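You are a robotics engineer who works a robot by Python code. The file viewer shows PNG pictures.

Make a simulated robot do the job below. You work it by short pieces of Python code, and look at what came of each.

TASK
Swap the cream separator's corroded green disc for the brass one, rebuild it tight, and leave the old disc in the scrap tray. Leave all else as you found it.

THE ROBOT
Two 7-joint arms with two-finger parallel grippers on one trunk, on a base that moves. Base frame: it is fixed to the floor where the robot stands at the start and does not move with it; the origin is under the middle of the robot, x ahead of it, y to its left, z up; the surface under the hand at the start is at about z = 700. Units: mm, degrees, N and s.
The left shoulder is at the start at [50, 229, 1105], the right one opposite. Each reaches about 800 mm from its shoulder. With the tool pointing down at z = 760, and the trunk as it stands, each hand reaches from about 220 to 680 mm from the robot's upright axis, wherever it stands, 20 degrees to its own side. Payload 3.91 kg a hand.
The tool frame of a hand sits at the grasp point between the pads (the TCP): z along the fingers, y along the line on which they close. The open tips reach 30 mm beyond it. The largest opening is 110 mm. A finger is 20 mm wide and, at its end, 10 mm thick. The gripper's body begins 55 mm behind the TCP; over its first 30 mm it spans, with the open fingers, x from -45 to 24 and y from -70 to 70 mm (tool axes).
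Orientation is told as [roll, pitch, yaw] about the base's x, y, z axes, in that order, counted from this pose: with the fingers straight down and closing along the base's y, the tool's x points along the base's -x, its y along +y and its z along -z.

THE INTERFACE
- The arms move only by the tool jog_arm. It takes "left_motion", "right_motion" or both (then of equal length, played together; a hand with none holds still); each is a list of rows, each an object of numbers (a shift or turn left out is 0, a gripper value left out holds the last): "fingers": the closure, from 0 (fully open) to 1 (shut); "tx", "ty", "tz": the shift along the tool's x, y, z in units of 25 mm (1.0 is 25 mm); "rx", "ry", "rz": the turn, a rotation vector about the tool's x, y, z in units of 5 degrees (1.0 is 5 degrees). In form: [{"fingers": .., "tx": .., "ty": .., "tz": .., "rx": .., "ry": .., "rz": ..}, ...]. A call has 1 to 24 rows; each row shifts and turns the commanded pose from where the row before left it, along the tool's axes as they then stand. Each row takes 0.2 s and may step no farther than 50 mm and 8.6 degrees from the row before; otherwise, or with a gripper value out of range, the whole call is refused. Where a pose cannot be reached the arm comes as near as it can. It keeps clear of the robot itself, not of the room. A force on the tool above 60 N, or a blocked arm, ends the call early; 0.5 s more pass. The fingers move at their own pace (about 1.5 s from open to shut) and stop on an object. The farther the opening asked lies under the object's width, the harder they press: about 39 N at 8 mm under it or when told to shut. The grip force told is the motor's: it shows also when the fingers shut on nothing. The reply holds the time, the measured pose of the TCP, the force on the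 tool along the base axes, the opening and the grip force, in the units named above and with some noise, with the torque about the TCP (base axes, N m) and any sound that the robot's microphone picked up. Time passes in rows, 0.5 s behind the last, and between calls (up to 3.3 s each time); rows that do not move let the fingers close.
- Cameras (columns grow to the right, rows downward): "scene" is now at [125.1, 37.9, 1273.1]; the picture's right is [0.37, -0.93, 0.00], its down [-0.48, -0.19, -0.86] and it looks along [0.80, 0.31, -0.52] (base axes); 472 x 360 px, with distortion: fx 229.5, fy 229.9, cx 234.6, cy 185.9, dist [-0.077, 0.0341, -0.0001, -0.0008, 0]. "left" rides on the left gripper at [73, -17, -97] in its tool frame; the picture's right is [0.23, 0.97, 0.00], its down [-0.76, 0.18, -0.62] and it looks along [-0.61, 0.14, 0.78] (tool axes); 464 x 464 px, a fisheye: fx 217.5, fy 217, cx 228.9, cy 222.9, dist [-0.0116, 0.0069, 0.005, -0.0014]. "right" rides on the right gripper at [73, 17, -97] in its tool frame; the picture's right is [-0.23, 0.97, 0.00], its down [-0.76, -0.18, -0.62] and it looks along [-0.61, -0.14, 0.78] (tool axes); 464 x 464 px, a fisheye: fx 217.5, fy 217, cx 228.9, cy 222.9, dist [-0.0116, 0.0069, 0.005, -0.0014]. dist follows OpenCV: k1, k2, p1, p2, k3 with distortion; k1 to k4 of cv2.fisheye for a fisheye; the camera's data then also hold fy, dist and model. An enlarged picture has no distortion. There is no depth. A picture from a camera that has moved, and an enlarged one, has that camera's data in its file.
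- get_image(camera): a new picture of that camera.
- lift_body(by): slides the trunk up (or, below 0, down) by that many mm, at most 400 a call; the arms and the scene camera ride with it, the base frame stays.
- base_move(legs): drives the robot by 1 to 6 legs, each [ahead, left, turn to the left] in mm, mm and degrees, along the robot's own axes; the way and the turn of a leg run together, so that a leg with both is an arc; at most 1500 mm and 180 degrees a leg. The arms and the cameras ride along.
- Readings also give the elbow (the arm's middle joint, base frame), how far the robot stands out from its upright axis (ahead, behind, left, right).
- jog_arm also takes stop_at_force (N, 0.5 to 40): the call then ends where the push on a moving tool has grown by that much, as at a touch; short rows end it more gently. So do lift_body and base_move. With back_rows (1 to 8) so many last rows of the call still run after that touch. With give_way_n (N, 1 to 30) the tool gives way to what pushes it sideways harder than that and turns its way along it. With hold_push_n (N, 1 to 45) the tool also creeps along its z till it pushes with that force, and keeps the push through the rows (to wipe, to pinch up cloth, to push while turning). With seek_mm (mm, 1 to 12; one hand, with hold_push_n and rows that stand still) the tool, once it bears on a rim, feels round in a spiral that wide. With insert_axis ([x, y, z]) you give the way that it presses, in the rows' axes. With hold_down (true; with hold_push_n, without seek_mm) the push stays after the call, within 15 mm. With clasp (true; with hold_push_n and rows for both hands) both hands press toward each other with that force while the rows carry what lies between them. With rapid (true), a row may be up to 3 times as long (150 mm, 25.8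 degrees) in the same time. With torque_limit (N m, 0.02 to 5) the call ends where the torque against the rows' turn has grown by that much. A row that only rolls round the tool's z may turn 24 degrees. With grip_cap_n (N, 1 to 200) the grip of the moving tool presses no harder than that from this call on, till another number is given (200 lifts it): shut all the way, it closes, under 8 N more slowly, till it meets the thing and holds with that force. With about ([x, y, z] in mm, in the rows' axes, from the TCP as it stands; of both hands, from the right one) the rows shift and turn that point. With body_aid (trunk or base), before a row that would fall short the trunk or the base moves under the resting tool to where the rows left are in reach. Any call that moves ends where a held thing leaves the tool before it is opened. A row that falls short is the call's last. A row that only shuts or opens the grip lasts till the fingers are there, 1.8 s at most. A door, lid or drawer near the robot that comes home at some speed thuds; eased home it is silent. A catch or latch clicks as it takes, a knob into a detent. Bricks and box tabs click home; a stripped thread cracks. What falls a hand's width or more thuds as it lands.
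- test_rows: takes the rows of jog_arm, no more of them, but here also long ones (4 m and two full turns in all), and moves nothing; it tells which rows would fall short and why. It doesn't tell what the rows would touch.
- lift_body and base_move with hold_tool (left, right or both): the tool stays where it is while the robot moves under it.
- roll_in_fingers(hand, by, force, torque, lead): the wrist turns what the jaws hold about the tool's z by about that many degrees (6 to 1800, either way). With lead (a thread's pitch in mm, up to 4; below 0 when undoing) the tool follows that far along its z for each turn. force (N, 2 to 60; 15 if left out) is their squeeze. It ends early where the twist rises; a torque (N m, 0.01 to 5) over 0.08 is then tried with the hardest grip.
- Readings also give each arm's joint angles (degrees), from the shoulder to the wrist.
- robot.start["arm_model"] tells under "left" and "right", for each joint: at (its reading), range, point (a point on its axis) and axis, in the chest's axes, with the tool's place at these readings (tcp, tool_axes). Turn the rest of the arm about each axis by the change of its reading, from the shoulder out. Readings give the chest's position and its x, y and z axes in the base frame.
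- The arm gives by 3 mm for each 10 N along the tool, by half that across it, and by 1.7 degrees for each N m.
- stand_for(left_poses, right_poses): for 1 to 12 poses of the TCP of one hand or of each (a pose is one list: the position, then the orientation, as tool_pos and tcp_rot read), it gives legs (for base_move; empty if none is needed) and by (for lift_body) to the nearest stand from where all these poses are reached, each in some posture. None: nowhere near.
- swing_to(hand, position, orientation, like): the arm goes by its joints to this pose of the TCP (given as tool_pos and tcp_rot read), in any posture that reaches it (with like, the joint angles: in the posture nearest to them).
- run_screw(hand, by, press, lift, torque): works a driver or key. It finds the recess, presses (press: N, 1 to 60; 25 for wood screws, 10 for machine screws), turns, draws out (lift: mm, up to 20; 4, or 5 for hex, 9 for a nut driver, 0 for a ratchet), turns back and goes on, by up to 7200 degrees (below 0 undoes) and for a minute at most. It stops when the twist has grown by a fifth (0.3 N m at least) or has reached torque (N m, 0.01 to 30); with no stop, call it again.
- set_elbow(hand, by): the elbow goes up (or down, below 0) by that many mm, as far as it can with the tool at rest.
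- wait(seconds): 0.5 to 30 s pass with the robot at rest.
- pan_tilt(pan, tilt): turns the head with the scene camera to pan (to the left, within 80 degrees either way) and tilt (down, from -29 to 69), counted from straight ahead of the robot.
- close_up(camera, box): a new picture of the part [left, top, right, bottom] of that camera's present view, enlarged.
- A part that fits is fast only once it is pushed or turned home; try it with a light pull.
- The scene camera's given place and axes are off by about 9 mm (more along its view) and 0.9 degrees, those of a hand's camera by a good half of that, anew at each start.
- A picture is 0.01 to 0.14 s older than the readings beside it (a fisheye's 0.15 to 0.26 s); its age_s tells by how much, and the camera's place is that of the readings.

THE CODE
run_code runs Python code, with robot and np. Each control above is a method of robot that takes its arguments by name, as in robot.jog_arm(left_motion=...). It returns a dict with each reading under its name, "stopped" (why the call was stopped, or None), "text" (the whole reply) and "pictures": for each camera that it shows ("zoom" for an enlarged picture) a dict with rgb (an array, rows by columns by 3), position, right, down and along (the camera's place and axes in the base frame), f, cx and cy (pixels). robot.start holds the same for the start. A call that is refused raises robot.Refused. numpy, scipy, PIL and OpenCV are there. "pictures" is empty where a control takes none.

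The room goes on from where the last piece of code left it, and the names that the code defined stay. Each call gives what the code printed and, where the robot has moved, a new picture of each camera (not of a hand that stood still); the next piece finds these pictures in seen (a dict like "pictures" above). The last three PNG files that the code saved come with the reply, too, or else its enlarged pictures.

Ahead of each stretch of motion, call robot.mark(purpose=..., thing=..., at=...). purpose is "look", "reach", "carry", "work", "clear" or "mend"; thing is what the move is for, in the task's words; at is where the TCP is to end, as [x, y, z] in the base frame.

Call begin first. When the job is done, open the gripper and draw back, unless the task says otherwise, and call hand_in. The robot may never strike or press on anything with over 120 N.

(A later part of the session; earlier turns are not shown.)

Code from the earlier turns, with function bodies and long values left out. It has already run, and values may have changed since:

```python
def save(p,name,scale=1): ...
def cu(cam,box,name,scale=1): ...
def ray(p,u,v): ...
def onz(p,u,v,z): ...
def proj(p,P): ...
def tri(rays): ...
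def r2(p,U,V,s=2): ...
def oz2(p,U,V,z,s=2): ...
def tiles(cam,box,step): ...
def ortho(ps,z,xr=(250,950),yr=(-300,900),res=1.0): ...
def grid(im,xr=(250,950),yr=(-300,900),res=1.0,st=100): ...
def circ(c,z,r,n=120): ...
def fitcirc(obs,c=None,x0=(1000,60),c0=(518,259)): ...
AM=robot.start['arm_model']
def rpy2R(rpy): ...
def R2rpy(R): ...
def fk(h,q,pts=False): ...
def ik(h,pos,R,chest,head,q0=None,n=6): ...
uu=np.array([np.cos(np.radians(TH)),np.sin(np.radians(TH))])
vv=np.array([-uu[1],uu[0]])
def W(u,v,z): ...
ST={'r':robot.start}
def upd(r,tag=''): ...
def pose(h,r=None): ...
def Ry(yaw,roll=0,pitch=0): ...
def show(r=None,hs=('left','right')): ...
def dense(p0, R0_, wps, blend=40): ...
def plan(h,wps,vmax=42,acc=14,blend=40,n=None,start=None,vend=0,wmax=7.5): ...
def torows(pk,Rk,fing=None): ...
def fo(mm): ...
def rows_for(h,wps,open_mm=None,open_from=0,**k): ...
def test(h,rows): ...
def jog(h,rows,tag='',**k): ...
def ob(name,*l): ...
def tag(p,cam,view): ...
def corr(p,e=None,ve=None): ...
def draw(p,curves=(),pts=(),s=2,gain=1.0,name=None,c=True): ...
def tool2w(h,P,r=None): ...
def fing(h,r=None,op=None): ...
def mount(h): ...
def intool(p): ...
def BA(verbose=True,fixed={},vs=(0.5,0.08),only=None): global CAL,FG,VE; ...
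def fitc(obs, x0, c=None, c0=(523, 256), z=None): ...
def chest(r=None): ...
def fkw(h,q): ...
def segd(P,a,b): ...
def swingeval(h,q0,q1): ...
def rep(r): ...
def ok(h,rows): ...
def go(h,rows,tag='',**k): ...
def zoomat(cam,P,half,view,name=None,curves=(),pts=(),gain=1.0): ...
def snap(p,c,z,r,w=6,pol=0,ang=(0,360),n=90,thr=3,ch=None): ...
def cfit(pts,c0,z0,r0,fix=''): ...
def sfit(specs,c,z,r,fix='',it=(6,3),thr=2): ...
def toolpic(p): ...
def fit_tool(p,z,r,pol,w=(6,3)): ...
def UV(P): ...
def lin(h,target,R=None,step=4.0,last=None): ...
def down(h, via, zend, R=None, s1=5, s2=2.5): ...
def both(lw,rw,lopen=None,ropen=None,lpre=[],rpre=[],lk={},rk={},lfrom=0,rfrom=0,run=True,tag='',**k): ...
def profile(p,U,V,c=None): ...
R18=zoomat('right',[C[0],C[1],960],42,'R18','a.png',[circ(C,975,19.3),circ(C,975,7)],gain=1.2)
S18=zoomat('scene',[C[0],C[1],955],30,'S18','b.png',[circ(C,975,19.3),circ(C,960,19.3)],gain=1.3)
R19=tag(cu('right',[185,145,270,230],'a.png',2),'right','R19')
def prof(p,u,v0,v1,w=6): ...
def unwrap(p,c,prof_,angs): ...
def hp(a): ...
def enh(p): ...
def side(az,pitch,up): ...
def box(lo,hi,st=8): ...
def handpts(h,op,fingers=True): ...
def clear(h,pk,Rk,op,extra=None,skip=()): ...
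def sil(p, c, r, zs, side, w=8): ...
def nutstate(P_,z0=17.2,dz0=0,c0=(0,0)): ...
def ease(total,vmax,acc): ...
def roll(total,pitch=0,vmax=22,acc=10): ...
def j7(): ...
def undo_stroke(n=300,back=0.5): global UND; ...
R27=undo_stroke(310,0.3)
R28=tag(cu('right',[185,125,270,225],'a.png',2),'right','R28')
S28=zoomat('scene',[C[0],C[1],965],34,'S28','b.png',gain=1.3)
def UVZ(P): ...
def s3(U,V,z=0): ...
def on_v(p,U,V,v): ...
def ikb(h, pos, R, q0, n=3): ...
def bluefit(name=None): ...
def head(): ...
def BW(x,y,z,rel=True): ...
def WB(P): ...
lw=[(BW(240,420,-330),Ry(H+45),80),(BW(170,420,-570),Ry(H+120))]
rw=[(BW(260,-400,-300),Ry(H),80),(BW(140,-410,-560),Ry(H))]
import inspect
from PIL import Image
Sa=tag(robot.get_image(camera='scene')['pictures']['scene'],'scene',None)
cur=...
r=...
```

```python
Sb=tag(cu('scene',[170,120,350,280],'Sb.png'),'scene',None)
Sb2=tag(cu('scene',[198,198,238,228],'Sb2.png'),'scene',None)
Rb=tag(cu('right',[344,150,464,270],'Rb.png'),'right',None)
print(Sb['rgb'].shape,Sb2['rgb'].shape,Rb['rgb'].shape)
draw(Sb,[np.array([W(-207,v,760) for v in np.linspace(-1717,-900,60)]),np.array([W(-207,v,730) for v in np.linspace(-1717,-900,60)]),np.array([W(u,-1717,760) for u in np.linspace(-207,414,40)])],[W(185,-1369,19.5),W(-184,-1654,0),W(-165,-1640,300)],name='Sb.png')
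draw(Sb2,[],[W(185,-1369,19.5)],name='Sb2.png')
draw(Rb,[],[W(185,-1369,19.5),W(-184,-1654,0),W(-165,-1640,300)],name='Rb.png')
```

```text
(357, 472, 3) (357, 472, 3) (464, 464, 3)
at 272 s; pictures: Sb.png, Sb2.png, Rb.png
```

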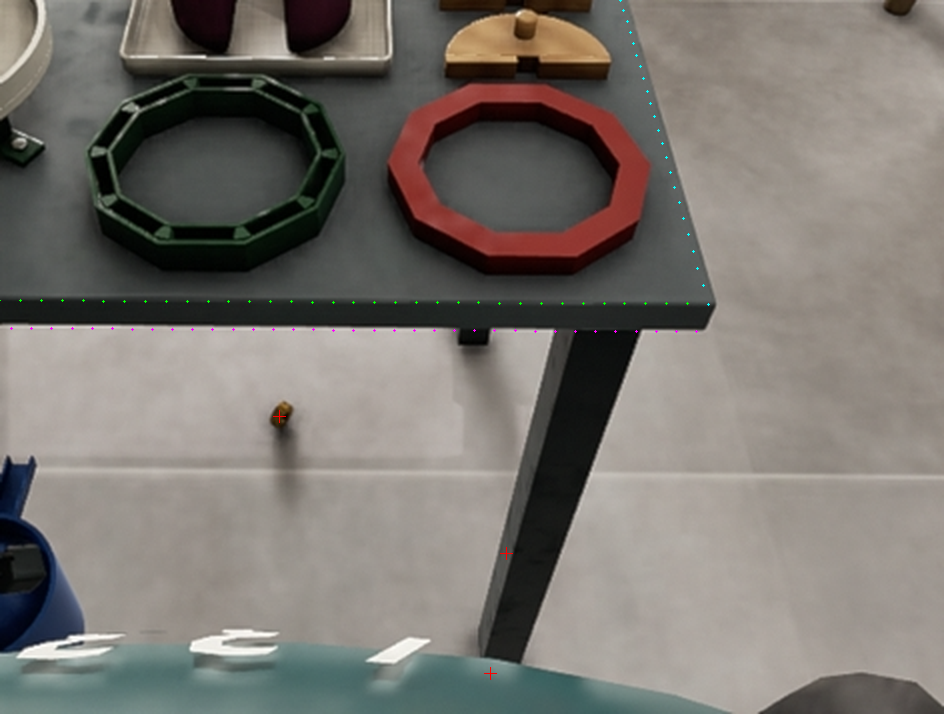

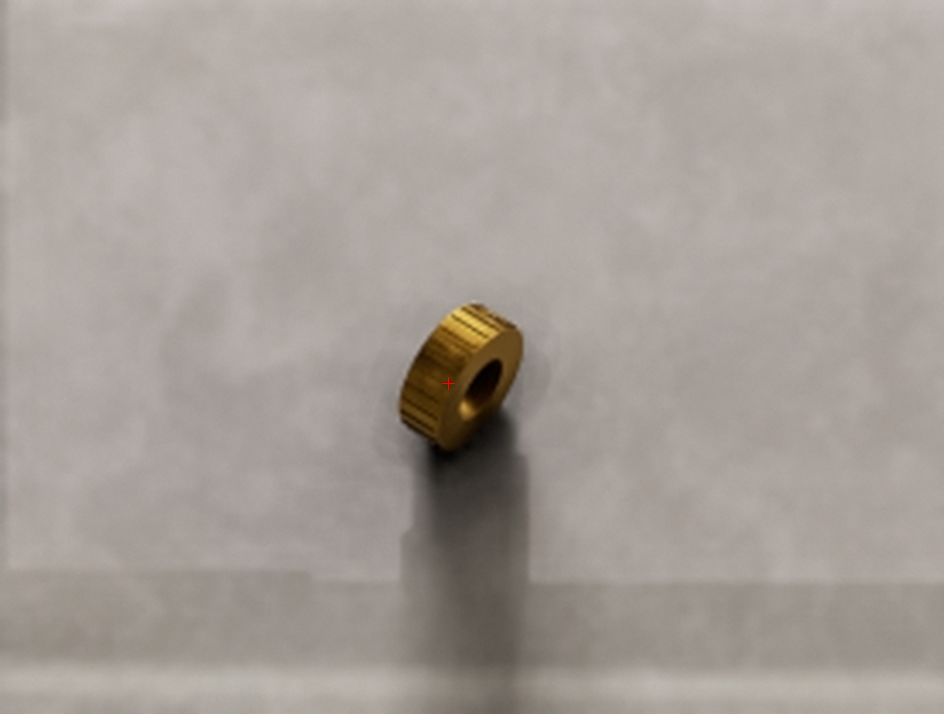

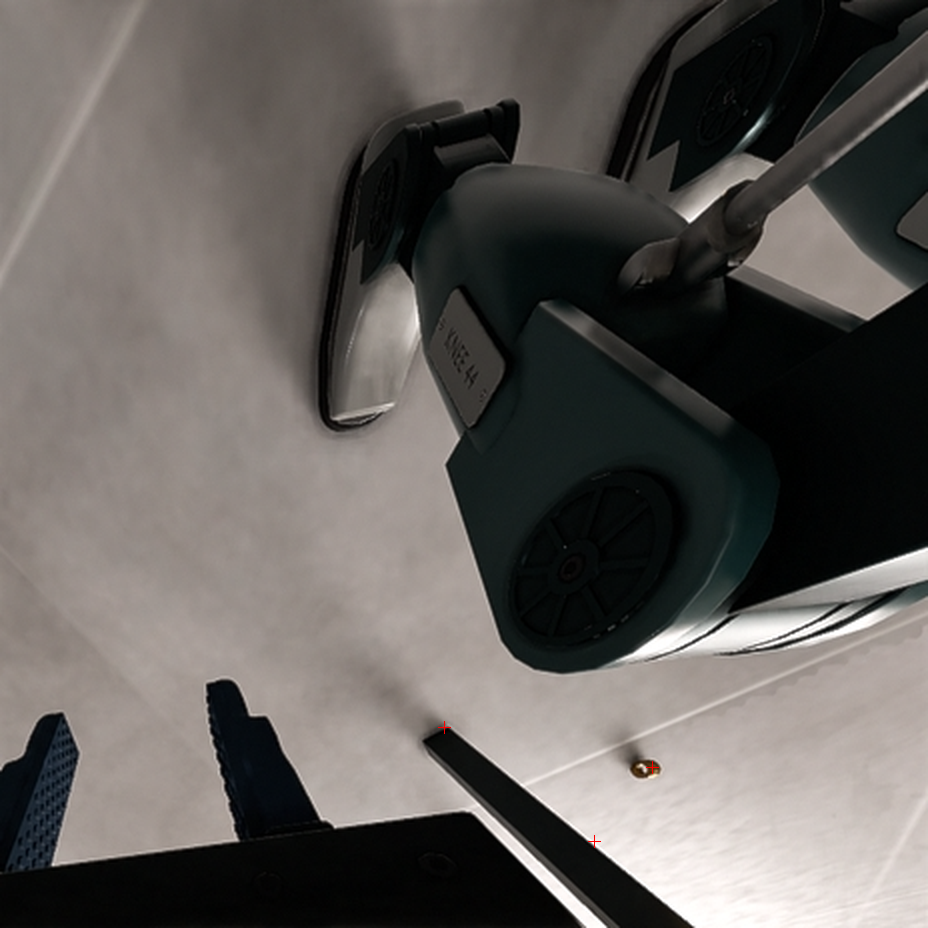

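```python
print('nut',UVZ(oz2(corr(Sb2),461,375,19.5)),UVZ(oz2(corr(Rb),645,769,19.5)))
for U_,V_ in [(424,741),(447,727),(436,755)]: print('foot',UVZ(oz2(corr(Rb),U_,V_,0)))
for U_,V_ in [(716,304),(0,298)]: print('edge',UVZ(oz2(corr(Sb),U_,V_,760)))
print(ST['r']['trunk travel left (down, up)'])
robot.mark(purpose='mend',thing='fallen bowl nut',at=[366,-979,210])
r=upd(robot.lift_body(by=ST['r']['trunk travel left (down, up)'][0]),'crouch'); show(r); print(r['stands out'],r['trunk travel left (down, up)'])
```

```text
nut [  187.7 -1372.3    19.5] [  180.3 -1380.5    19.5]
foot [ -174.6 -1693.3     0. ]
foot [ -179.2 -1649.1     0. ]
foot [ -121.1 -1685.7     0. ]
edge [ -207.3 -1722.3   760. ]
edge [ -205.2 -1246.2   760. ]
[-338.0, 165.0]
t 276.8 stopped: None
  left [365.0, -977.4, 210.4] [0.2, 0.1, 99.6] F [-0.1, -0.1, -1.5] T [0.02, 0.14, 0.0] open 3.9 g 38.5 q [15.6, 72.0, -87.5, 95.1, 39.8, -29.0, 172.9]
  right [52.9, -1744.5, 220.3] [-0.2, 0.0, -19.9] F [-0.1, 0.0, 0.0] T [0.0, 0.0, -0.04] open 52.0 g 0.2 q [37.2, 72.9, -118.2, 100.6, -157.0, 26.4, -103.1]
  chest [61.5, -1312.2, 779.9] []
[295.0, 295.0, 576.0, 584.0] [0.0, 503.0]
at 277 s; pictures: scene, right, left
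```

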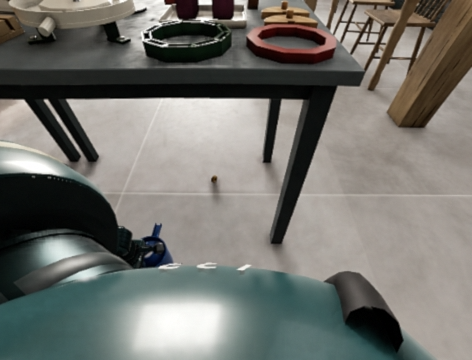

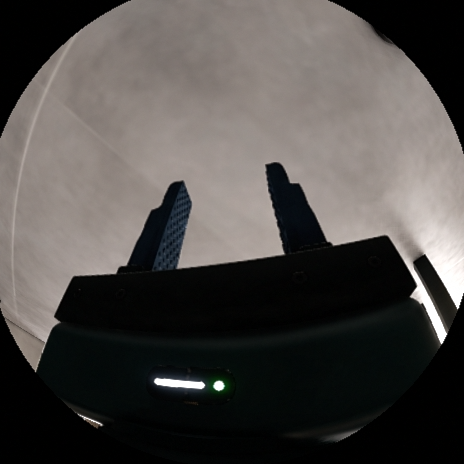

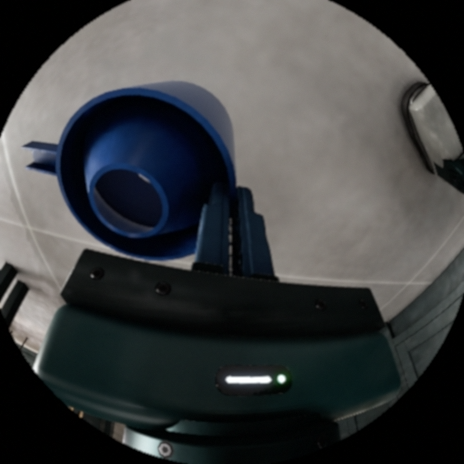

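```python
Sc1=tag(cu('scene',[150,50,390,260],'Sc1.png'),'scene',None)
Sc2=tag(cu('scene',[0,120,200,290],'Sc2.png',2),'scene',None)
draw(Sc1,[np.array([W(-206,v,760) for v in np.linspace(-1720,-900,60)]),np.array([W(-206,v,730) for v in np.linspace(-1720,-900,60)]),np.array([W(-158,v,675) for v in np.linspace(-1700,-900,60)]),np.array([W(-178,-1650,z) for z in np.linspace(0,730,40)]),np.array([W(-178,-1693,z) for z in np.linspace(0,730,40)])],[W(186,-1373,19.5)],name='Sc1.png',gain=1.5)
m=AM['left']
for i in range(7): print(m['at'][i],m['range'][i],m['point'][i],m['axis'][i])
print(m['tcp'],m['tool_axes'])
print(ST['r']['left_elbow'],WB(ST['r']['left_elbow']),Sc1['position'],WB(Sc1['position']))
```

```text
-3.97 [-66.0, 170.0] [50.0, 164.6, 0.0] [0.0, -1.0, 0.0]
120.24 [-23.0, 147.0] [50.0, 229.0, 0.0] [0.9976, 0.0, -0.0692]
18.73 [-147.0, 147.0] [53.2, 309.3, 46.7] [-0.0348, -0.8639, -0.5025]
96.03 [2.0, 144.0] [80.1, 493.6, 160.0] [0.2637, 0.477, -0.8384]
121.91 [-164.0, 164.0] [174.5, 486.3, 185.5] [-0.955, 0.2516, -0.1572]
-99.05 [-115.0, 115.0] [369.3, 434.9, 217.6] [-0.2548, -0.967, 0.0001]
14.77 [-172.0, 172.0] [369.3, 434.9, 162.6] [0.0001, 0.0001, 1.0]
[369.3, 434.9, 27.6] [[-1.0, -0.0001, 0.0001], [-0.0001, 1.0, -0.0001], [-0.0001, -0.0001, -1.0]]
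[319.1, -853.9, 670.3] [ 83.5 519.1 670.3] [  175.  -1307.3   917. ] [104.8  43.8 917. ]
at 277 s; pictures: Sc2.png, Sc1.png
```

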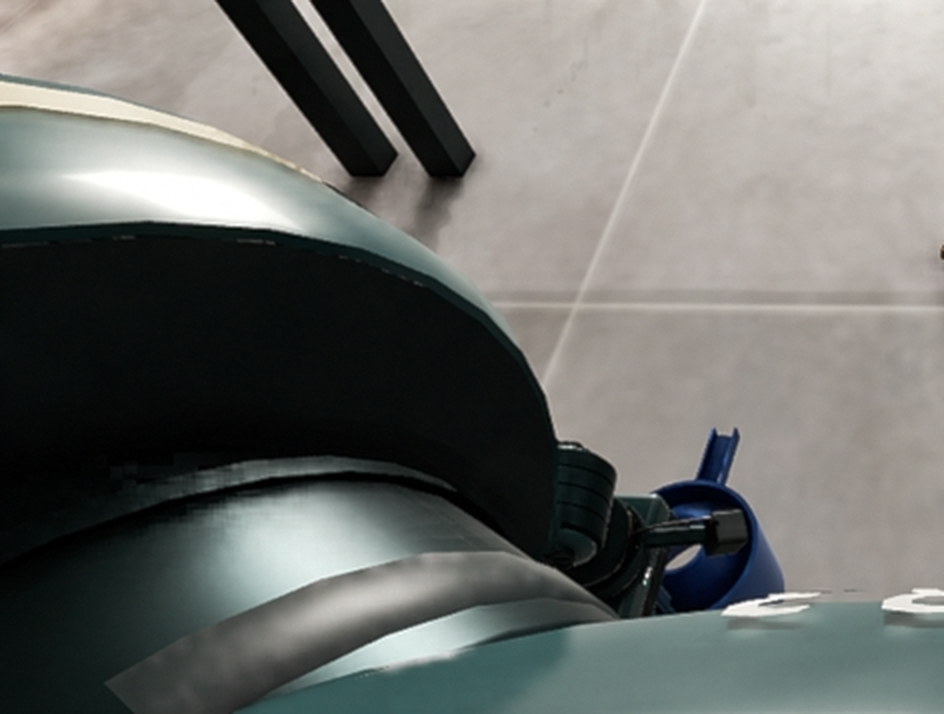

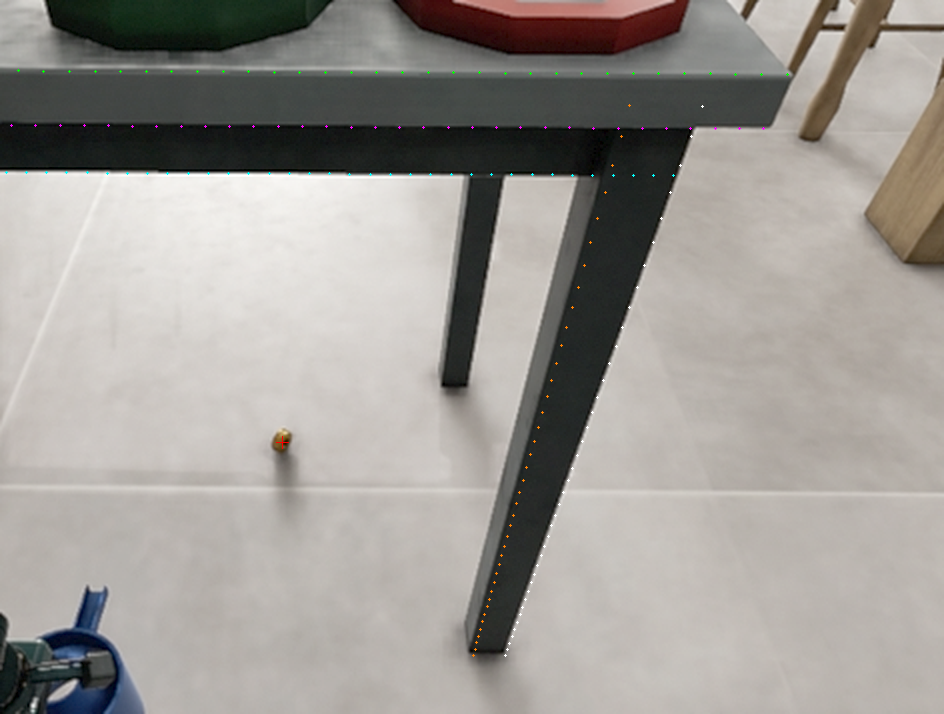

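```python
Sf=tag(robot.get_image(camera='scene')['pictures']['scene'],'scene',None)
Sh=BW(50,229,0)
def raydist(p,U_,V_,P,s=1):
    q=corr(p); d=ray(q,(U_+.5)/s-.5,(V_+.5)/s-.5)
    d=np.array(d); 
    if d.ndim>1: d=d[-1]
    d=d/np.linalg.norm(d); w=P-q['position']; t=w@d; c_=q['position']+t*d
    return round(float(np.linalg.norm(P-c_)),1),np.round(WB(c_)-[50,229,chest()[2]])
for U_,V_ in [(0,75),(150,110),(300,168),(450,270),(530,370),(557,450),(552,550)]:
    print(raydist(Sc2,U_,V_,Sh,2))
def cupR(az,tilt):
    e=np.array([np.cos(np.radians(az)),np.sin(np.radians(az)),0]); t=np.radians(tilt); z=np.array([0,0,1.])
    Z=np.sin(t)*e-np.cos(t)*z; Y=-(np.cos(t)*e+np.sin(t)*z); return np.stack([np.cross(Y,Z),Y,Z],1),e
CUPB=np.array([0.3,-63.5,125.0])
def cuppose(cxy,az,tilt,znear):
    R_,e=cupR(az,tilt); c_=np.r_[cxy[:2],znear+65*abs(np.sin(np.radians(tilt)))]
    return c_-R_@CUPB,R_
for dist,tilt,zn in [(500,10,28),(500,10,4),(510,10,4),(505,10,4),(515,12,4),(520,12,4),(480,5,4),(455,0,4)]:
    az=head()+21; R_,e=cupR(az,tilt); p_,R_=cuppose(Sh+dist*e,az,tilt,zn)
    wr=p_-190*R_[:,2]
    rows=rows_for('left',[(p_,R_)],vmax=30,acc=8)
    t=robot.test_rows(left_motion=rows)
    print(dist,tilt,zn,'wrist',round(np.linalg.norm(wr-Sh),1),len(rows),rep(t),ik('left',p_,R_,chest(),head(),q0=ST['r']['left_joint angles'],n=1))
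```

```text
(87.4, array([65., 19., 55.]))
(88.4, array([77., 11., 43.]))
(90.7, array([87., -2., 26.]))
(95.1, array([ 92., -24.,   2.]))
(99.1, array([ 88., -43., -16.]))
(100.3, array([ 79., -55., -28.]))
(98.8, array([ 64., -65., -39.]))
500 10 28 wrist 584.3 13 ['every row is in reach'] (array([ 31.,  33., -68.,  42.,  57., -38., 126.]), 0.0)
500 10 4 wrist 602.6 14 ['every row is in reach'] (array([ 33.,  26., -68.,  27.,  64., -33., 116.]), 0.0)
510 10 4 wrist 609.0 14 ['every row is in reach'] (array([ 34.,  21., -63.,  18.,  67., -33., 106.]), 0.0)
505 10 4 wrist 605.8 14 ['every row is in reach'] (array([ 33.,  24., -67.,  23.,  66., -33., 112.]), 0.0)
515 12 4 wrist 607.1 14 ['every row is in reach'] (array([ 33.,  23., -65.,  21.,  65., -31., 111.]), 0.0)
520 12 4 wrist 610.3 14 ['every row is in reach'] (array([ 35.,  20., -65.,  14.,  70., -30., 104.]), 0.0)
480 5 4 wrist 604.1 13 ['every row is in reach'] (array([ 33.,  25., -66.,  25.,  67., -38., 111.]), 0.0)
455 0 4 wrist 604.7 13 ['every row is in reach'] (array([ 34.,  25., -69.,  24.,  73., -43., 108.]), 0.0)
at 277 s; pictures: scene
```

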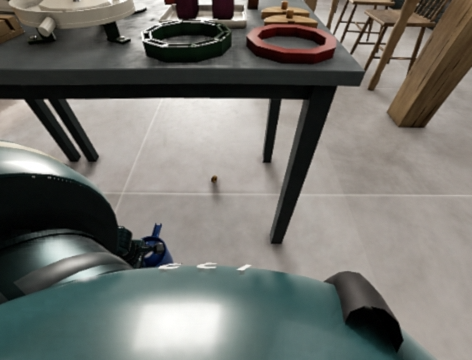

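```python
NUTUV=np.array([186.,-1373.])
AX=np.array([-489.,-1463.])
a_=np.radians(head()-10); Suv=AX+np.array([50*np.cos(a_)-229*np.sin(a_),50*np.sin(a_)+229*np.cos(a_)])+ (UV(chest())-UV(ST['r']['robot x, y, heading'][:2]))
d_=NUTUV-Suv; AZ=10+np.degrees(np.arctan2(d_[1],d_[0])); print(Suv,np.linalg.norm(d_),AZ)
R_,e=cupR(AZ,10); p_,R_=cuppose(Sh+505*e,AZ,10,33)
robot.mark(purpose='mend',thing='fallen bowl nut',at=[float(x) for x in p_])
r=go('left',rows_for('left',[(p_,R_)],vmax=28,acc=7),'cup out'); show(r); print(p_,R2rpy(R_),WB(r['left_elbow']),r['stands out'])
```

```text
[ -329.6 -1290.6] 522.1864482381104 0.9211876539329449
t 280.6 stopped: None
  left [607.1, -1106.7, 156.6] [-10.0, -0.2, 91.2] F [0.5, 0.5, -1.6] T [-0.01, 0.11, -0.01] open 3.9 g 38.2 q [34.6, 34.0, -76.0, 42.0, 62.1, -36.3, 128.4]
  right [52.8, -1744.2, 220.7] [-0.2, 0.0, -19.9] F [0.1, -0.4, 0.2] T [0.0, 0.0, -0.02] open 52.0 g 0.0 q [37.2, 72.9, -118.2, 100.6, -157.0, 26.4, -103.0]
  chest [61.6, -1312.2, 779.4] ["left joints allow a turn about the tool's z of: [300.0, -50.0]"]
[  608.2 -1107.5   156.4] [-10.    0.   90.9] [203.9 385.1 562.8] [493.0, 295.0, 450.0, 584.0]
at 281 s; pictures: scene, left
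```

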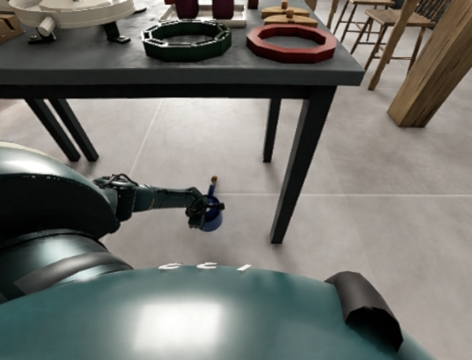

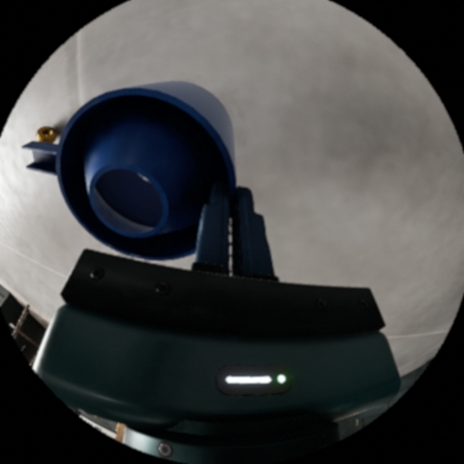

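```python
robot.mark(purpose='mend',thing='fallen bowl nut',at=[607,-1107,157])
r=upd(robot.set_elbow(hand='left',by=-60),'elbow down'); show(r,('left',)); print(WB(r['left_elbow']),r['stands out'])
Ln=tag(cu('left',[10,100,90,180],'Ln.png'),'left',None)
draw(Ln,[],[W(186,-1373,19.5)],name='Ln.png')
Sd=tag(cu('scene',[0,70,260,270],'Sd.png',2),'scene',None)
```

```text
t 282.5 stopped: None
  left [607.8, -1107.9, 157.1] [-9.9, -0.1, 91.2] F [-0.5, 0.4, -2.6] T [-0.01, 0.15, 0.03] open 3.9 g 39.0 q [18.8, 18.5, -10.3, 41.7, 21.0, -50.8, 104.8]
  chest [62.8, -1311.3, 781.0] []
[160.9 323.9 510.1] [493.0, 295.0, 424.0, 584.0]
at 282 s; pictures: scene, Ln.png, Sd.png
```

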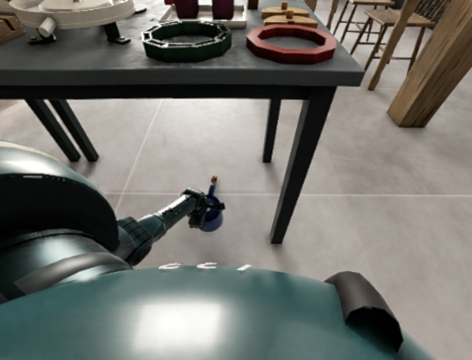

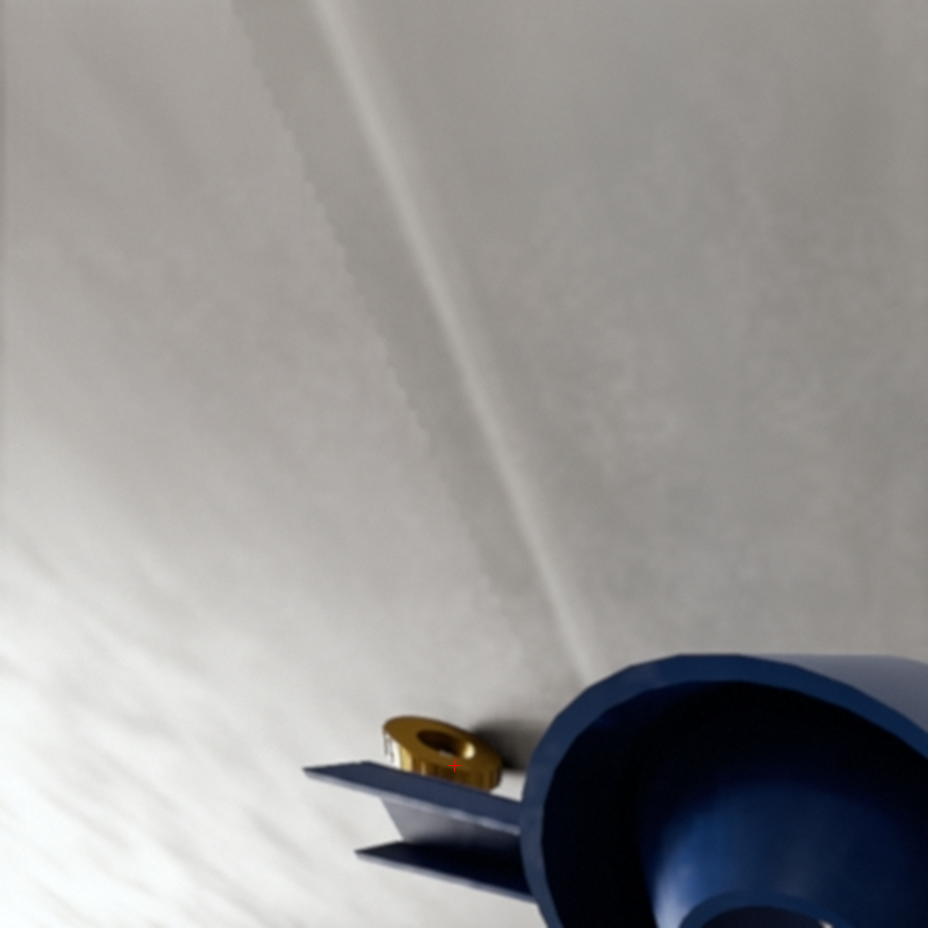

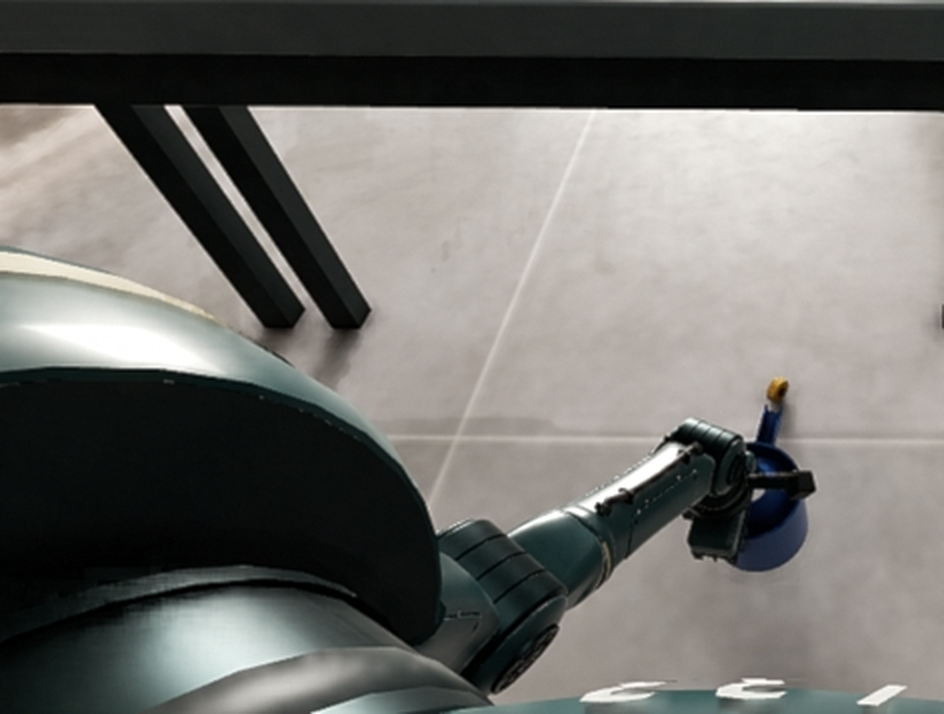

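```python
nl=UVZ(oz2(corr(Ln),441,755,19.5)); ns=UVZ(oz2(corr(Sd),778,390,19.5)); print(nl,ns, UVZ(tri([ray(corr(Ln),220.25,377.25),ray(corr(Sd),388.75,194.75)])[0]) if False else '')
Sh=BW(50,229,0); print('shoulder',UV(Sh))
p,R=pose('left'); cb=p+R@CUPB; print('cup',UVZ(cb))
def leg_uv(du,dv,turn=0):
    w=du*uu+dv*vv; a=np.radians(head()); return [float(w[0]*np.cos(a)+w[1]*np.sin(a)),float(-w[0]*np.sin(a)+w[1]*np.cos(a)),turn]
du=-330-UV(Sh)[0]; dv=-1374-UV(cb)[1]; print(du,dv,'cup then',UV(cb)+[du,dv],'axis',UV(chest())+[du,dv])
robot.mark(purpose='mend',thing='fallen bowl nut',at=[float(x) for x in p+np.r_[du*uu+dv*vv,0]])
r=upd(robot.base_move(legs=[leg_uv(du,dv)]),'drive in'); show(r,('left',))
p,R=pose('left'); print('cup',UVZ(p+R@CUPB),'shoulder',UV(BW(50,229,0)),r['robot x, y, heading'])
```

```text
[  190.8 -1377.3    19.5] [  188.  -1373.6    19.5] 
shoulder [ -567.4 -1290. ]
cup [  -70.8 -1370.1    44.9]
237.43133984502947 -3.928200333503355 cup then [  166.7 -1374. ] axis [ -488.4 -1466.7]
t 284.4 stopped: None
  left [843.1, -1071.1, 156.0] [-9.9, -0.2, 91.2] F [0.5, 0.4, -1.3] T [0.04, 0.15, 0.0] open 3.9 g 38.6 q [18.8, 18.6, -10.5, 41.7, 21.0, -50.7, 105.0]
  chest [297.0, -1274.6, 781.8] []
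cup [  167.4 -1374.5    43.8] shoulder [ -330.4 -1294.5] [296.5, -1273.0, -20.2]
at 284 s; pictures: scene, right, left
```

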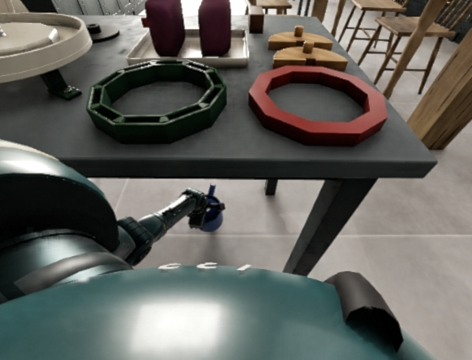

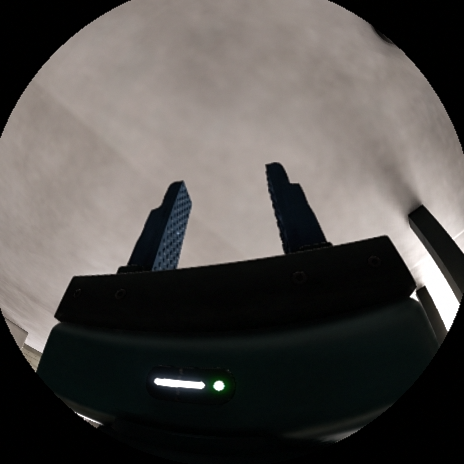

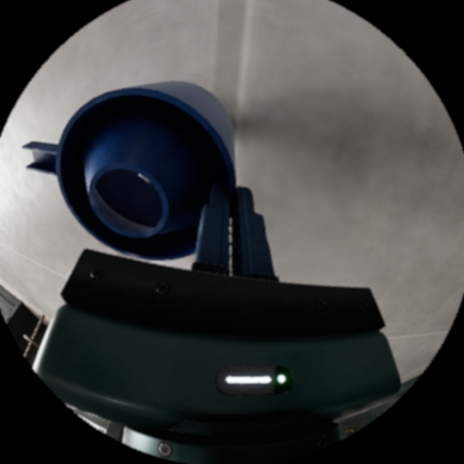

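```python
p,R=pose('left'); cb=p+R@CUPB; _,e=cupR(AZ,10)
keys=[(2,10,32.5),(3,10,28),(3,10,21),(3,10,14),(3,10,8),(2,9.6,5),(-3,8.6,4.5),(-10,7.3,4.5),(-18,5.8,4.5),(-26,4.3,4.5),(-34,2.9,4.5),(-42,1.6,4.5),(-50,0.5,4.5),(-56,0,4.5)][1:]
pk=[p]; Rk=[R]
for d,tl_,zn in keys:
    p_,R_=cuppose(cb+d*e,AZ,tl_,zn); pk.append(p_); Rk.append(R_)
print([round(float(np.linalg.norm(a-190*b[:,2]-BW(50,229,0)))) for a,b in zip(pk,Rk)])
rows=torows(np.array(pk),np.array(Rk))
robot.mark(purpose='mend',thing='fallen bowl nut',at=[float(x) for x in pk[-1]])
r=go('left',rows,'cup down',stop_at_force=4); show(r,('left',))
p,R=pose('left'); print('cup',UVZ(p+R@CUPB),'elbow',WB(r['left_elbow']))
```

```text
[585, 590, 596, 601, 606, 608, 608, 607, 607, 606, 606, 605, 604, 601]
t 288.3 stopped: None
  left [808.3, -1071.9, 129.5] [-0.1, 0.0, 90.9] F [-0.4, -0.3, -1.7] T [-0.02, 0.12, -0.03] open 3.9 g 39.0 q [23.0, 16.3, -9.9, 29.8, 23.8, -53.2, 99.4]
  chest [297.1, -1274.3, 781.3] ["left joints allow a turn about the tool's z of: [280.0, -80.0]"]
cup [  112.8 -1366.8     4.6] elbow [182.5 314.3 515.1]
at 288 s; pictures: scene, left
```

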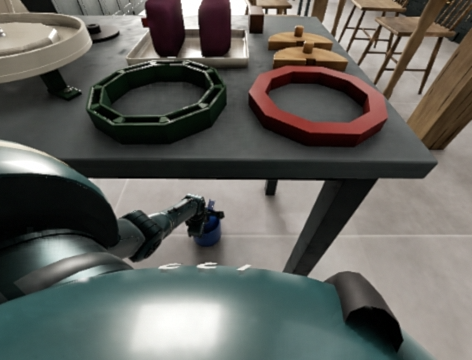

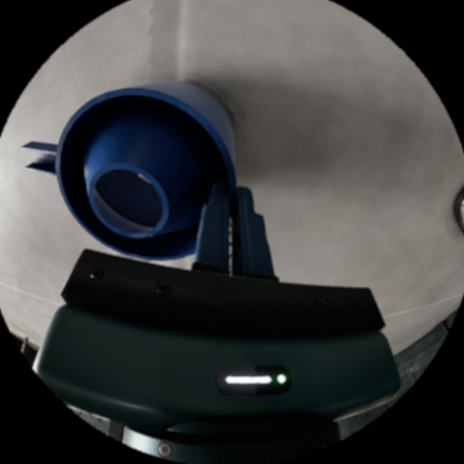

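```python
p,R=pose('left')
robot.mark(purpose='mend',thing='fallen bowl nut',at=[float(x) for x in p+np.r_[-300*uu-70*vv,0]])
r=upd(robot.base_move(legs=[leg_uv(-300,-70)],stop_at_force=10),'drag by base'); show(r,('left',))
p,R=pose('left'); print('cup',UVZ(p+R@CUPB),'axis',UV(chest()),r['robot x, y, heading'])
```

```text
t 294.8 stopped: None
  left [522.5, -1193.5, 131.3] [-0.1, 0.0, 90.9] F [0.3, 0.5, -1.3] T [0.08, 0.06, 0.04] open 3.9 g 39.1 q [23.0, 16.4, -9.9, 29.9, 23.8, -53.2, 99.4]
  chest [12.3, -1397.5, 780.3] []
cup [ -189.8 -1437.      6.4] axis [ -790.5 -1538.9] [7.9, -1398.4, -20.2]
at 295 s; pictures: scene, right, left
```

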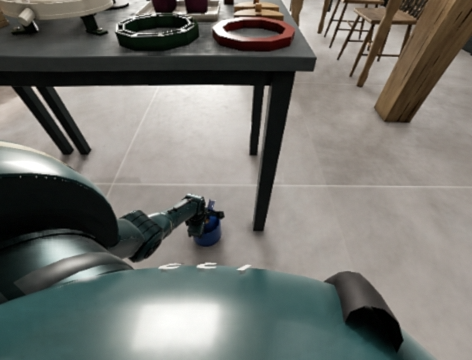

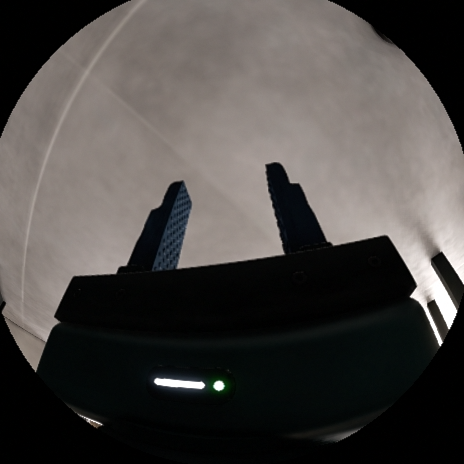

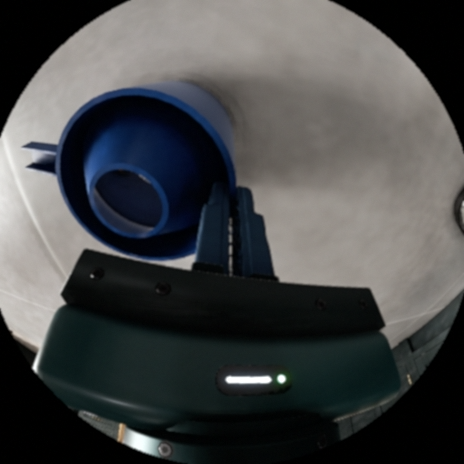

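```python
p,R=pose('left'); tgt=p+np.r_[-167*uu+111*vv,0]; tgt[2]=130
robot.mark(purpose='mend',thing='fallen bowl nut',at=[float(x) for x in tgt])
r=go('left',rows_for('left',[(tgt,R)],vmax=13,acc=3),'drag by arm'); show(r,('left',))
p,R=pose('left'); print('cup',UVZ(p+R@CUPB),'elbow',WB(r['left_elbow']))
```

```text
t 299.2 stopped: None
  left [339.9, -1114.1, 129.0] [-0.1, 0.1, 90.9] F [1.3, 0.0, -2.6] T [-0.02, 0.02, 0.01] open 3.9 g 39.1 q [-19.3, 23.7, -3.0, 74.1, 26.3, -54.8, 106.5]
  chest [12.5, -1397.3, 780.1] ["left joints allow a turn about the tool's z of: [360.0, -20.0]"]
cup [ -355.9 -1327.3     4.1] elbow [-25.2 353.9 504.4]
at 299 s; pictures: scene, left
```

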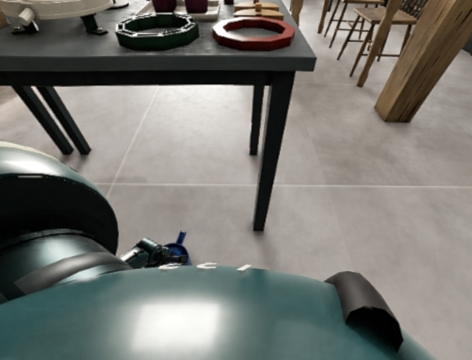

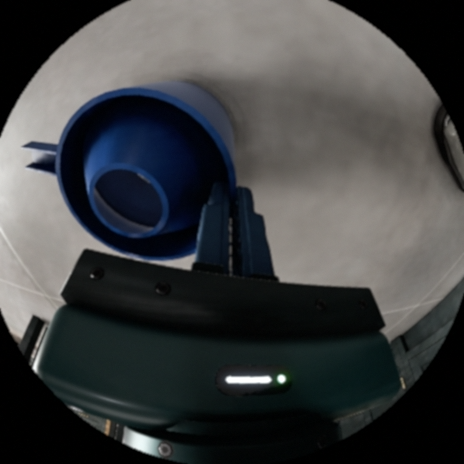

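```python
p,R=pose('left'); tgt=BW(40,470,260,rel=False); R2_=Ry(head()+100)
wps=[(p+[0,0,85],R,35),(tgt,R2_)]
robot.mark(purpose='mend',thing='fallen bowl nut',at=[float(x) for x in tgt])
r=go('left',rows_for('left',wps,vmax=26,acc=5),'cup up'); show(r,('left',)); print(r['stands out'])
```

```text
t 302.7 stopped: None
  left [211.7, -967.9, 259.3] [0.0, -0.2, 79.6] F [0.5, 0.4, -2.3] T [0.01, 0.16, 0.04] open 3.9 g 39.6 q [-63.9, 32.5, 22.3, 103.1, 46.5, -50.3, 85.8]
  chest [13.3, -1397.8, 780.7] ["left joints allow a turn about the tool's z of: [260.0, -110.0]"]
[295.0, 295.0, 519.0, 584.0]
at 303 s; pictures: scene, left
```

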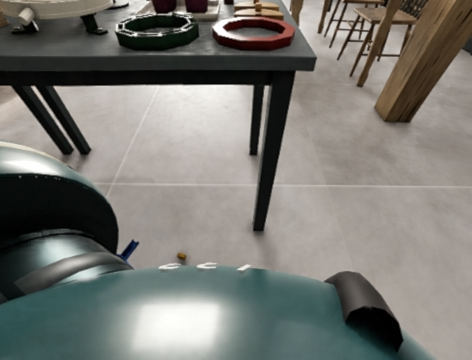

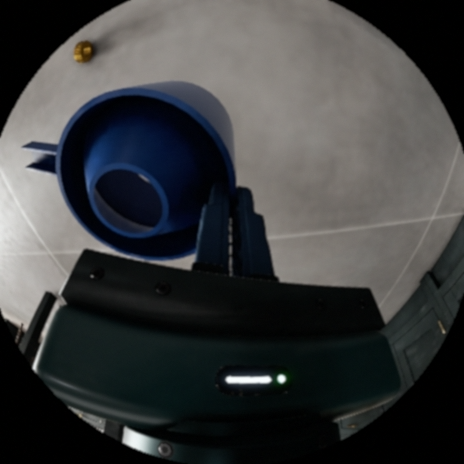

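```python
Ln2=tag(cu('left',[53,22,113,82],'Ln2.png',2),'left',None)
Se=tag(cu('scene',[160,240,205,274],'Se.png',2),'scene',None)
```

```text
at 303 s; pictures: Ln2.png, Se.png
```

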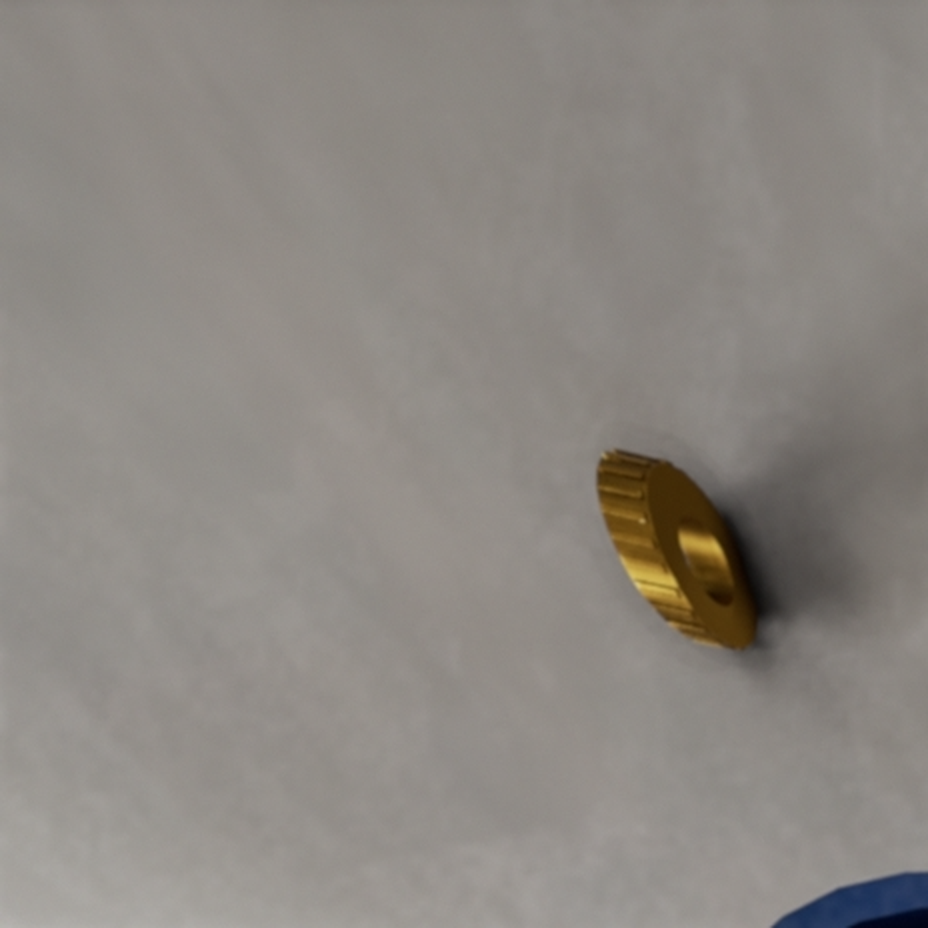

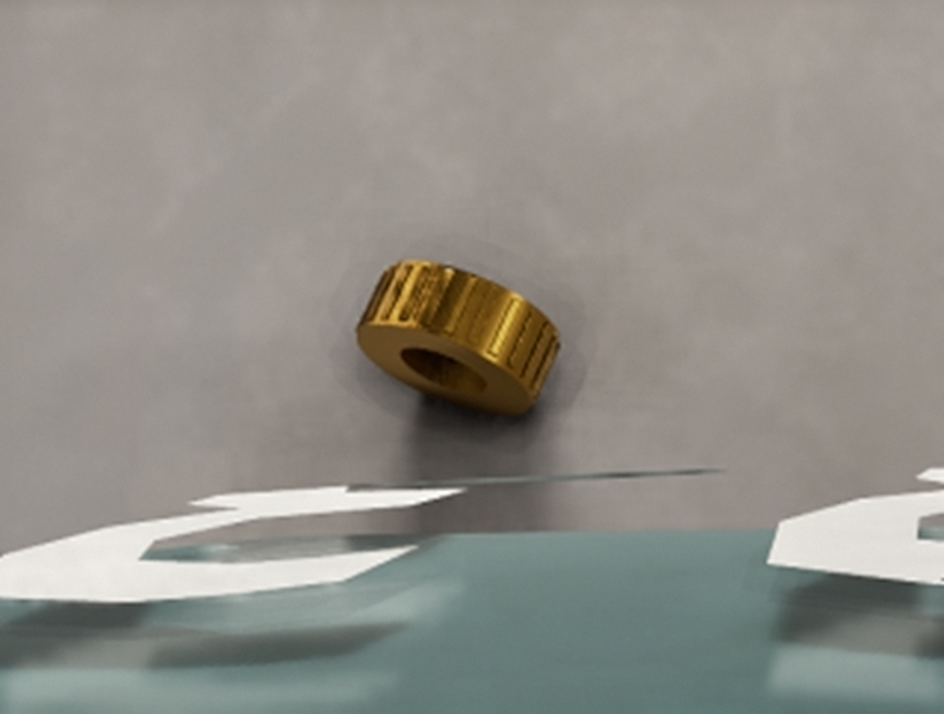

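```python
for k_,v_ in list(globals().items()):
    if isinstance(v_,dict) and 'rgb' in v_ and 'cam' in v_:
        try:
            uv=proj(corr(v_),np.array([524,255,967.]))[0]; dist=np.linalg.norm(v_['position']-[524,255,967])
            if 0<uv[0]<v_['rgb'].shape[1] and 0<uv[1]<v_['rgb'].shape[0] and v_['f']/dist>1.5: print(k_,v_['cam'],np.round(uv),round(v_['f']/dist,1),np.round(v_['position']))
        except Exception as ex: pass
```

```text
S_top scene [241. 289.] 1.6 [ 125.   38. 1273.]
S2_top scene [200. 330.] 1.7 [ 239.  238. 1238.]
S2_bot scene [142.  35.] 1.7 [ 239.  238. 1238.]
L3_c left [ 42. 368.] 2.3 [ 421.  383. 1292.]
L4_a left [231. 167.] 2.2 [ 453.  224. 1285.]
L5_a left [234. 134.] 3.8 [ 454.  227. 1219.]
L6 left [226.  81.] 3.1 [ 454.  228. 1313.]
L6b left [227. 104.] 2.7 [ 454.  228. 1313.]
L6c left [227. 104.] 2.7 [ 454.  228. 1313.]
S6 scene [224. 248.] 2.0 [ 239.  238. 1238.]
S7 scene [402. 178.] 2.0 [ 239.  238. 1240.]
R7 right [235. 239.] 2.3 [ 449.  260. 1174.]
S8 scene [409. 201.] 2.0 [ 239.  238. 1238.]
R8ref right [228. 317.] 1.6 [ 450.  259. 1116.]
S9 scene [232. 205.] 1.7 [ 239.  238. 1239.]
L10 left [294. 297.] 2.1 [ 445.  286. 1138.]
S10 scene [239. 157.] 2.0 [ 239.  238. 1240.]
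L11ref left [280. 309.] 2.0 [ 445.  287. 1081.]
S11 scene [239. 157.] 2.0 [ 239.  238. 1240.]
S12 scene [233. 193.] 1.6 [ 239.  238. 1239.]
P_ right [227. 361.] 8.6 [ 448.  259. 1071.]
S13 scene [246. 113.] 2.0 [ 239.  238. 1242.]
L14 left [260. 362.] 2.4 [ 442.  288. 1070.]
L15 left [248. 357.] 2.5 [ 444.  287. 1047.]
L15ref left [244. 361.] 2.5 [ 445.  287. 1044.]
S15 scene [250.  90.] 1.8 [ 239.  238. 1242.]
L16 left [284. 303.] 1.9 [ 444.  288. 1088.]
S16 scene [245. 110.] 1.7 [ 239.  238. 1242.]
S17 scene [250.  85.] 1.9 [ 239.  238. 1245.]
R18 right [230. 275.] 6.1 [ 451.  259. 1123.]
S18 scene [242. 154.] 3.4 [ 239.  238. 1246.]
R19 right [235. 250.] 7.9 [ 450.  258. 1088.]
R20 right [238. 244.] 7.8 [ 450.  254. 1089.]
R21 right [241. 254.] 7.8 [ 485.  191. 1089.]
S21 scene [250.  86.] 2.0 [ 239.  238. 1243.]
S22 scene [246.  97.] 1.7 [ 239.  238. 1244.]
R22 right [238. 255.] 7.9 [ 492.  188. 1088.]
R23 right [221. 268.] 7.6 [ 557.  322. 1092.]
S23 scene [244. 137.] 3.0 [ 239.  238. 1246.]
R24 right [243. 254.] 7.6 [ 477.  197. 1094.]
R25 right [251. 240.] 7.5 [ 480.  196. 1096.]
R26 right [237. 237.] 7.4 [ 478.  198. 1097.]
R27 right [241. 234.] 7.3 [ 486.  190. 1099.]
R28 right [246. 221.] 5.5 [ 487.  190. 1118.]
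S28 scene [240. 178.] 3.0 [ 239.  238. 1248.]
R30 right [232. 262.] 5.8 [ 451.  260. 1112.]
S30 scene [242. 156.] 3.0 [ 239.  238. 1249.]
R31 right [221. 335.] 8.6 [ 450.  260. 1073.]
R32 right [222. 213.] 7.1 [ 450.  261. 1103.]
S32 scene [247. 107.] 1.8 [ 239.  238. 1249.]
S33 scene [249.  96.] 2.1 [ 239.  238. 1249.]
S33b scene [251.  99.] 3.6 [ 239.  238. 1249.]
L34 left [217. 312.] 6.0 [ 456.  226. 1108.]
L35 left [251. 404.] 9.4 [ 455.  223. 1070.]
S36 scene [243. 126.] 2.4 [ 239.  238. 1249.]
L36 left [230. 198.] 7.2 [ 455.  225. 1116.]
S37 scene [251.  95.] 2.4 [ 239.  238. 1251.]
R38 right [228. 173.] 6.7 [ 451.  259. 1116.]
S38 scene [242. 153.] 2.4 [ 239.  238. 1253.]
R39 right [230. 341.] 8.7 [ 452.  258. 1072.]
S39 scene [250. 100.] 3.6 [ 239.  238. 1252.]
S40 scene [250. 100.] 3.6 [ 239.  238. 1252.]
S41 scene [248.  96.] 2.1 [ 239.  238. 1255.]
R42 right [230.  71.] 5.5 [ 450.  260. 1155.]
R42b right [223. 340.] 2.9 [ 450.  260. 1155.]
S42 scene [237. 164.] 1.7 [ 239.  238. 1252.]
R43 right [235. 257.] 7.6 [ 450.  259. 1093.]
R44 right [227. 361.] 8.6 [ 448.  259. 1071.]
S44 scene [249.  88.] 1.9 [ 239.  238. 1252.]
S45 scene [241. 156.] 3.0 [ 239.  238. 1252.]
at 303 s; pictures: none, as the robot has not moved
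```

```python
def crop(p,P,half_mm,size=440,gain=1.4):
    q=corr(p); uv=proj(q,np.array(P,float))[0]; s=p['f']/np.linalg.norm(p['position']-P); h=half_mm*s
    im=Image.fromarray(p['rgb']).crop((int(uv[0]-h),int(uv[1]-h),int(uv[0]+h),int(uv[1]+h))).resize((size,size),Image.LANCZOS)
    return (255*(np.array(im)/255.)**(1/gain)).astype(np.uint8)
Pn=np.array([524,255,967.])
a=np.hstack([crop(R18,Pn,27),crop(R19,Pn,27),crop(S18,Pn,27)])
b=np.hstack([crop(R27,Pn+[0,0,10],27),crop(S28,Pn+[0,0,35],27),crop(R28,Pn+[0,0,30],27)])
save(np.vstack([a,b]),'nutfaces.png')
Ln3=tag(cu('left',[66,36,100,70],'Ln3.png',2),'left',None)
N2=tri([(corr(Ln2),678,550),(corr(Se),458,337)]) if False else None
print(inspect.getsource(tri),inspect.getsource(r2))
```

```text
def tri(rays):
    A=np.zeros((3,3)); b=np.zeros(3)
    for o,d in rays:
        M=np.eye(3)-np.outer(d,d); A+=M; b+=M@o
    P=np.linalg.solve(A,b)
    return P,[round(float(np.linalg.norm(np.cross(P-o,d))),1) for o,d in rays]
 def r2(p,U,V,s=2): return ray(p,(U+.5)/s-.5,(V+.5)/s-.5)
at 303 s; pictures: nutfaces.png, Ln3.png
```

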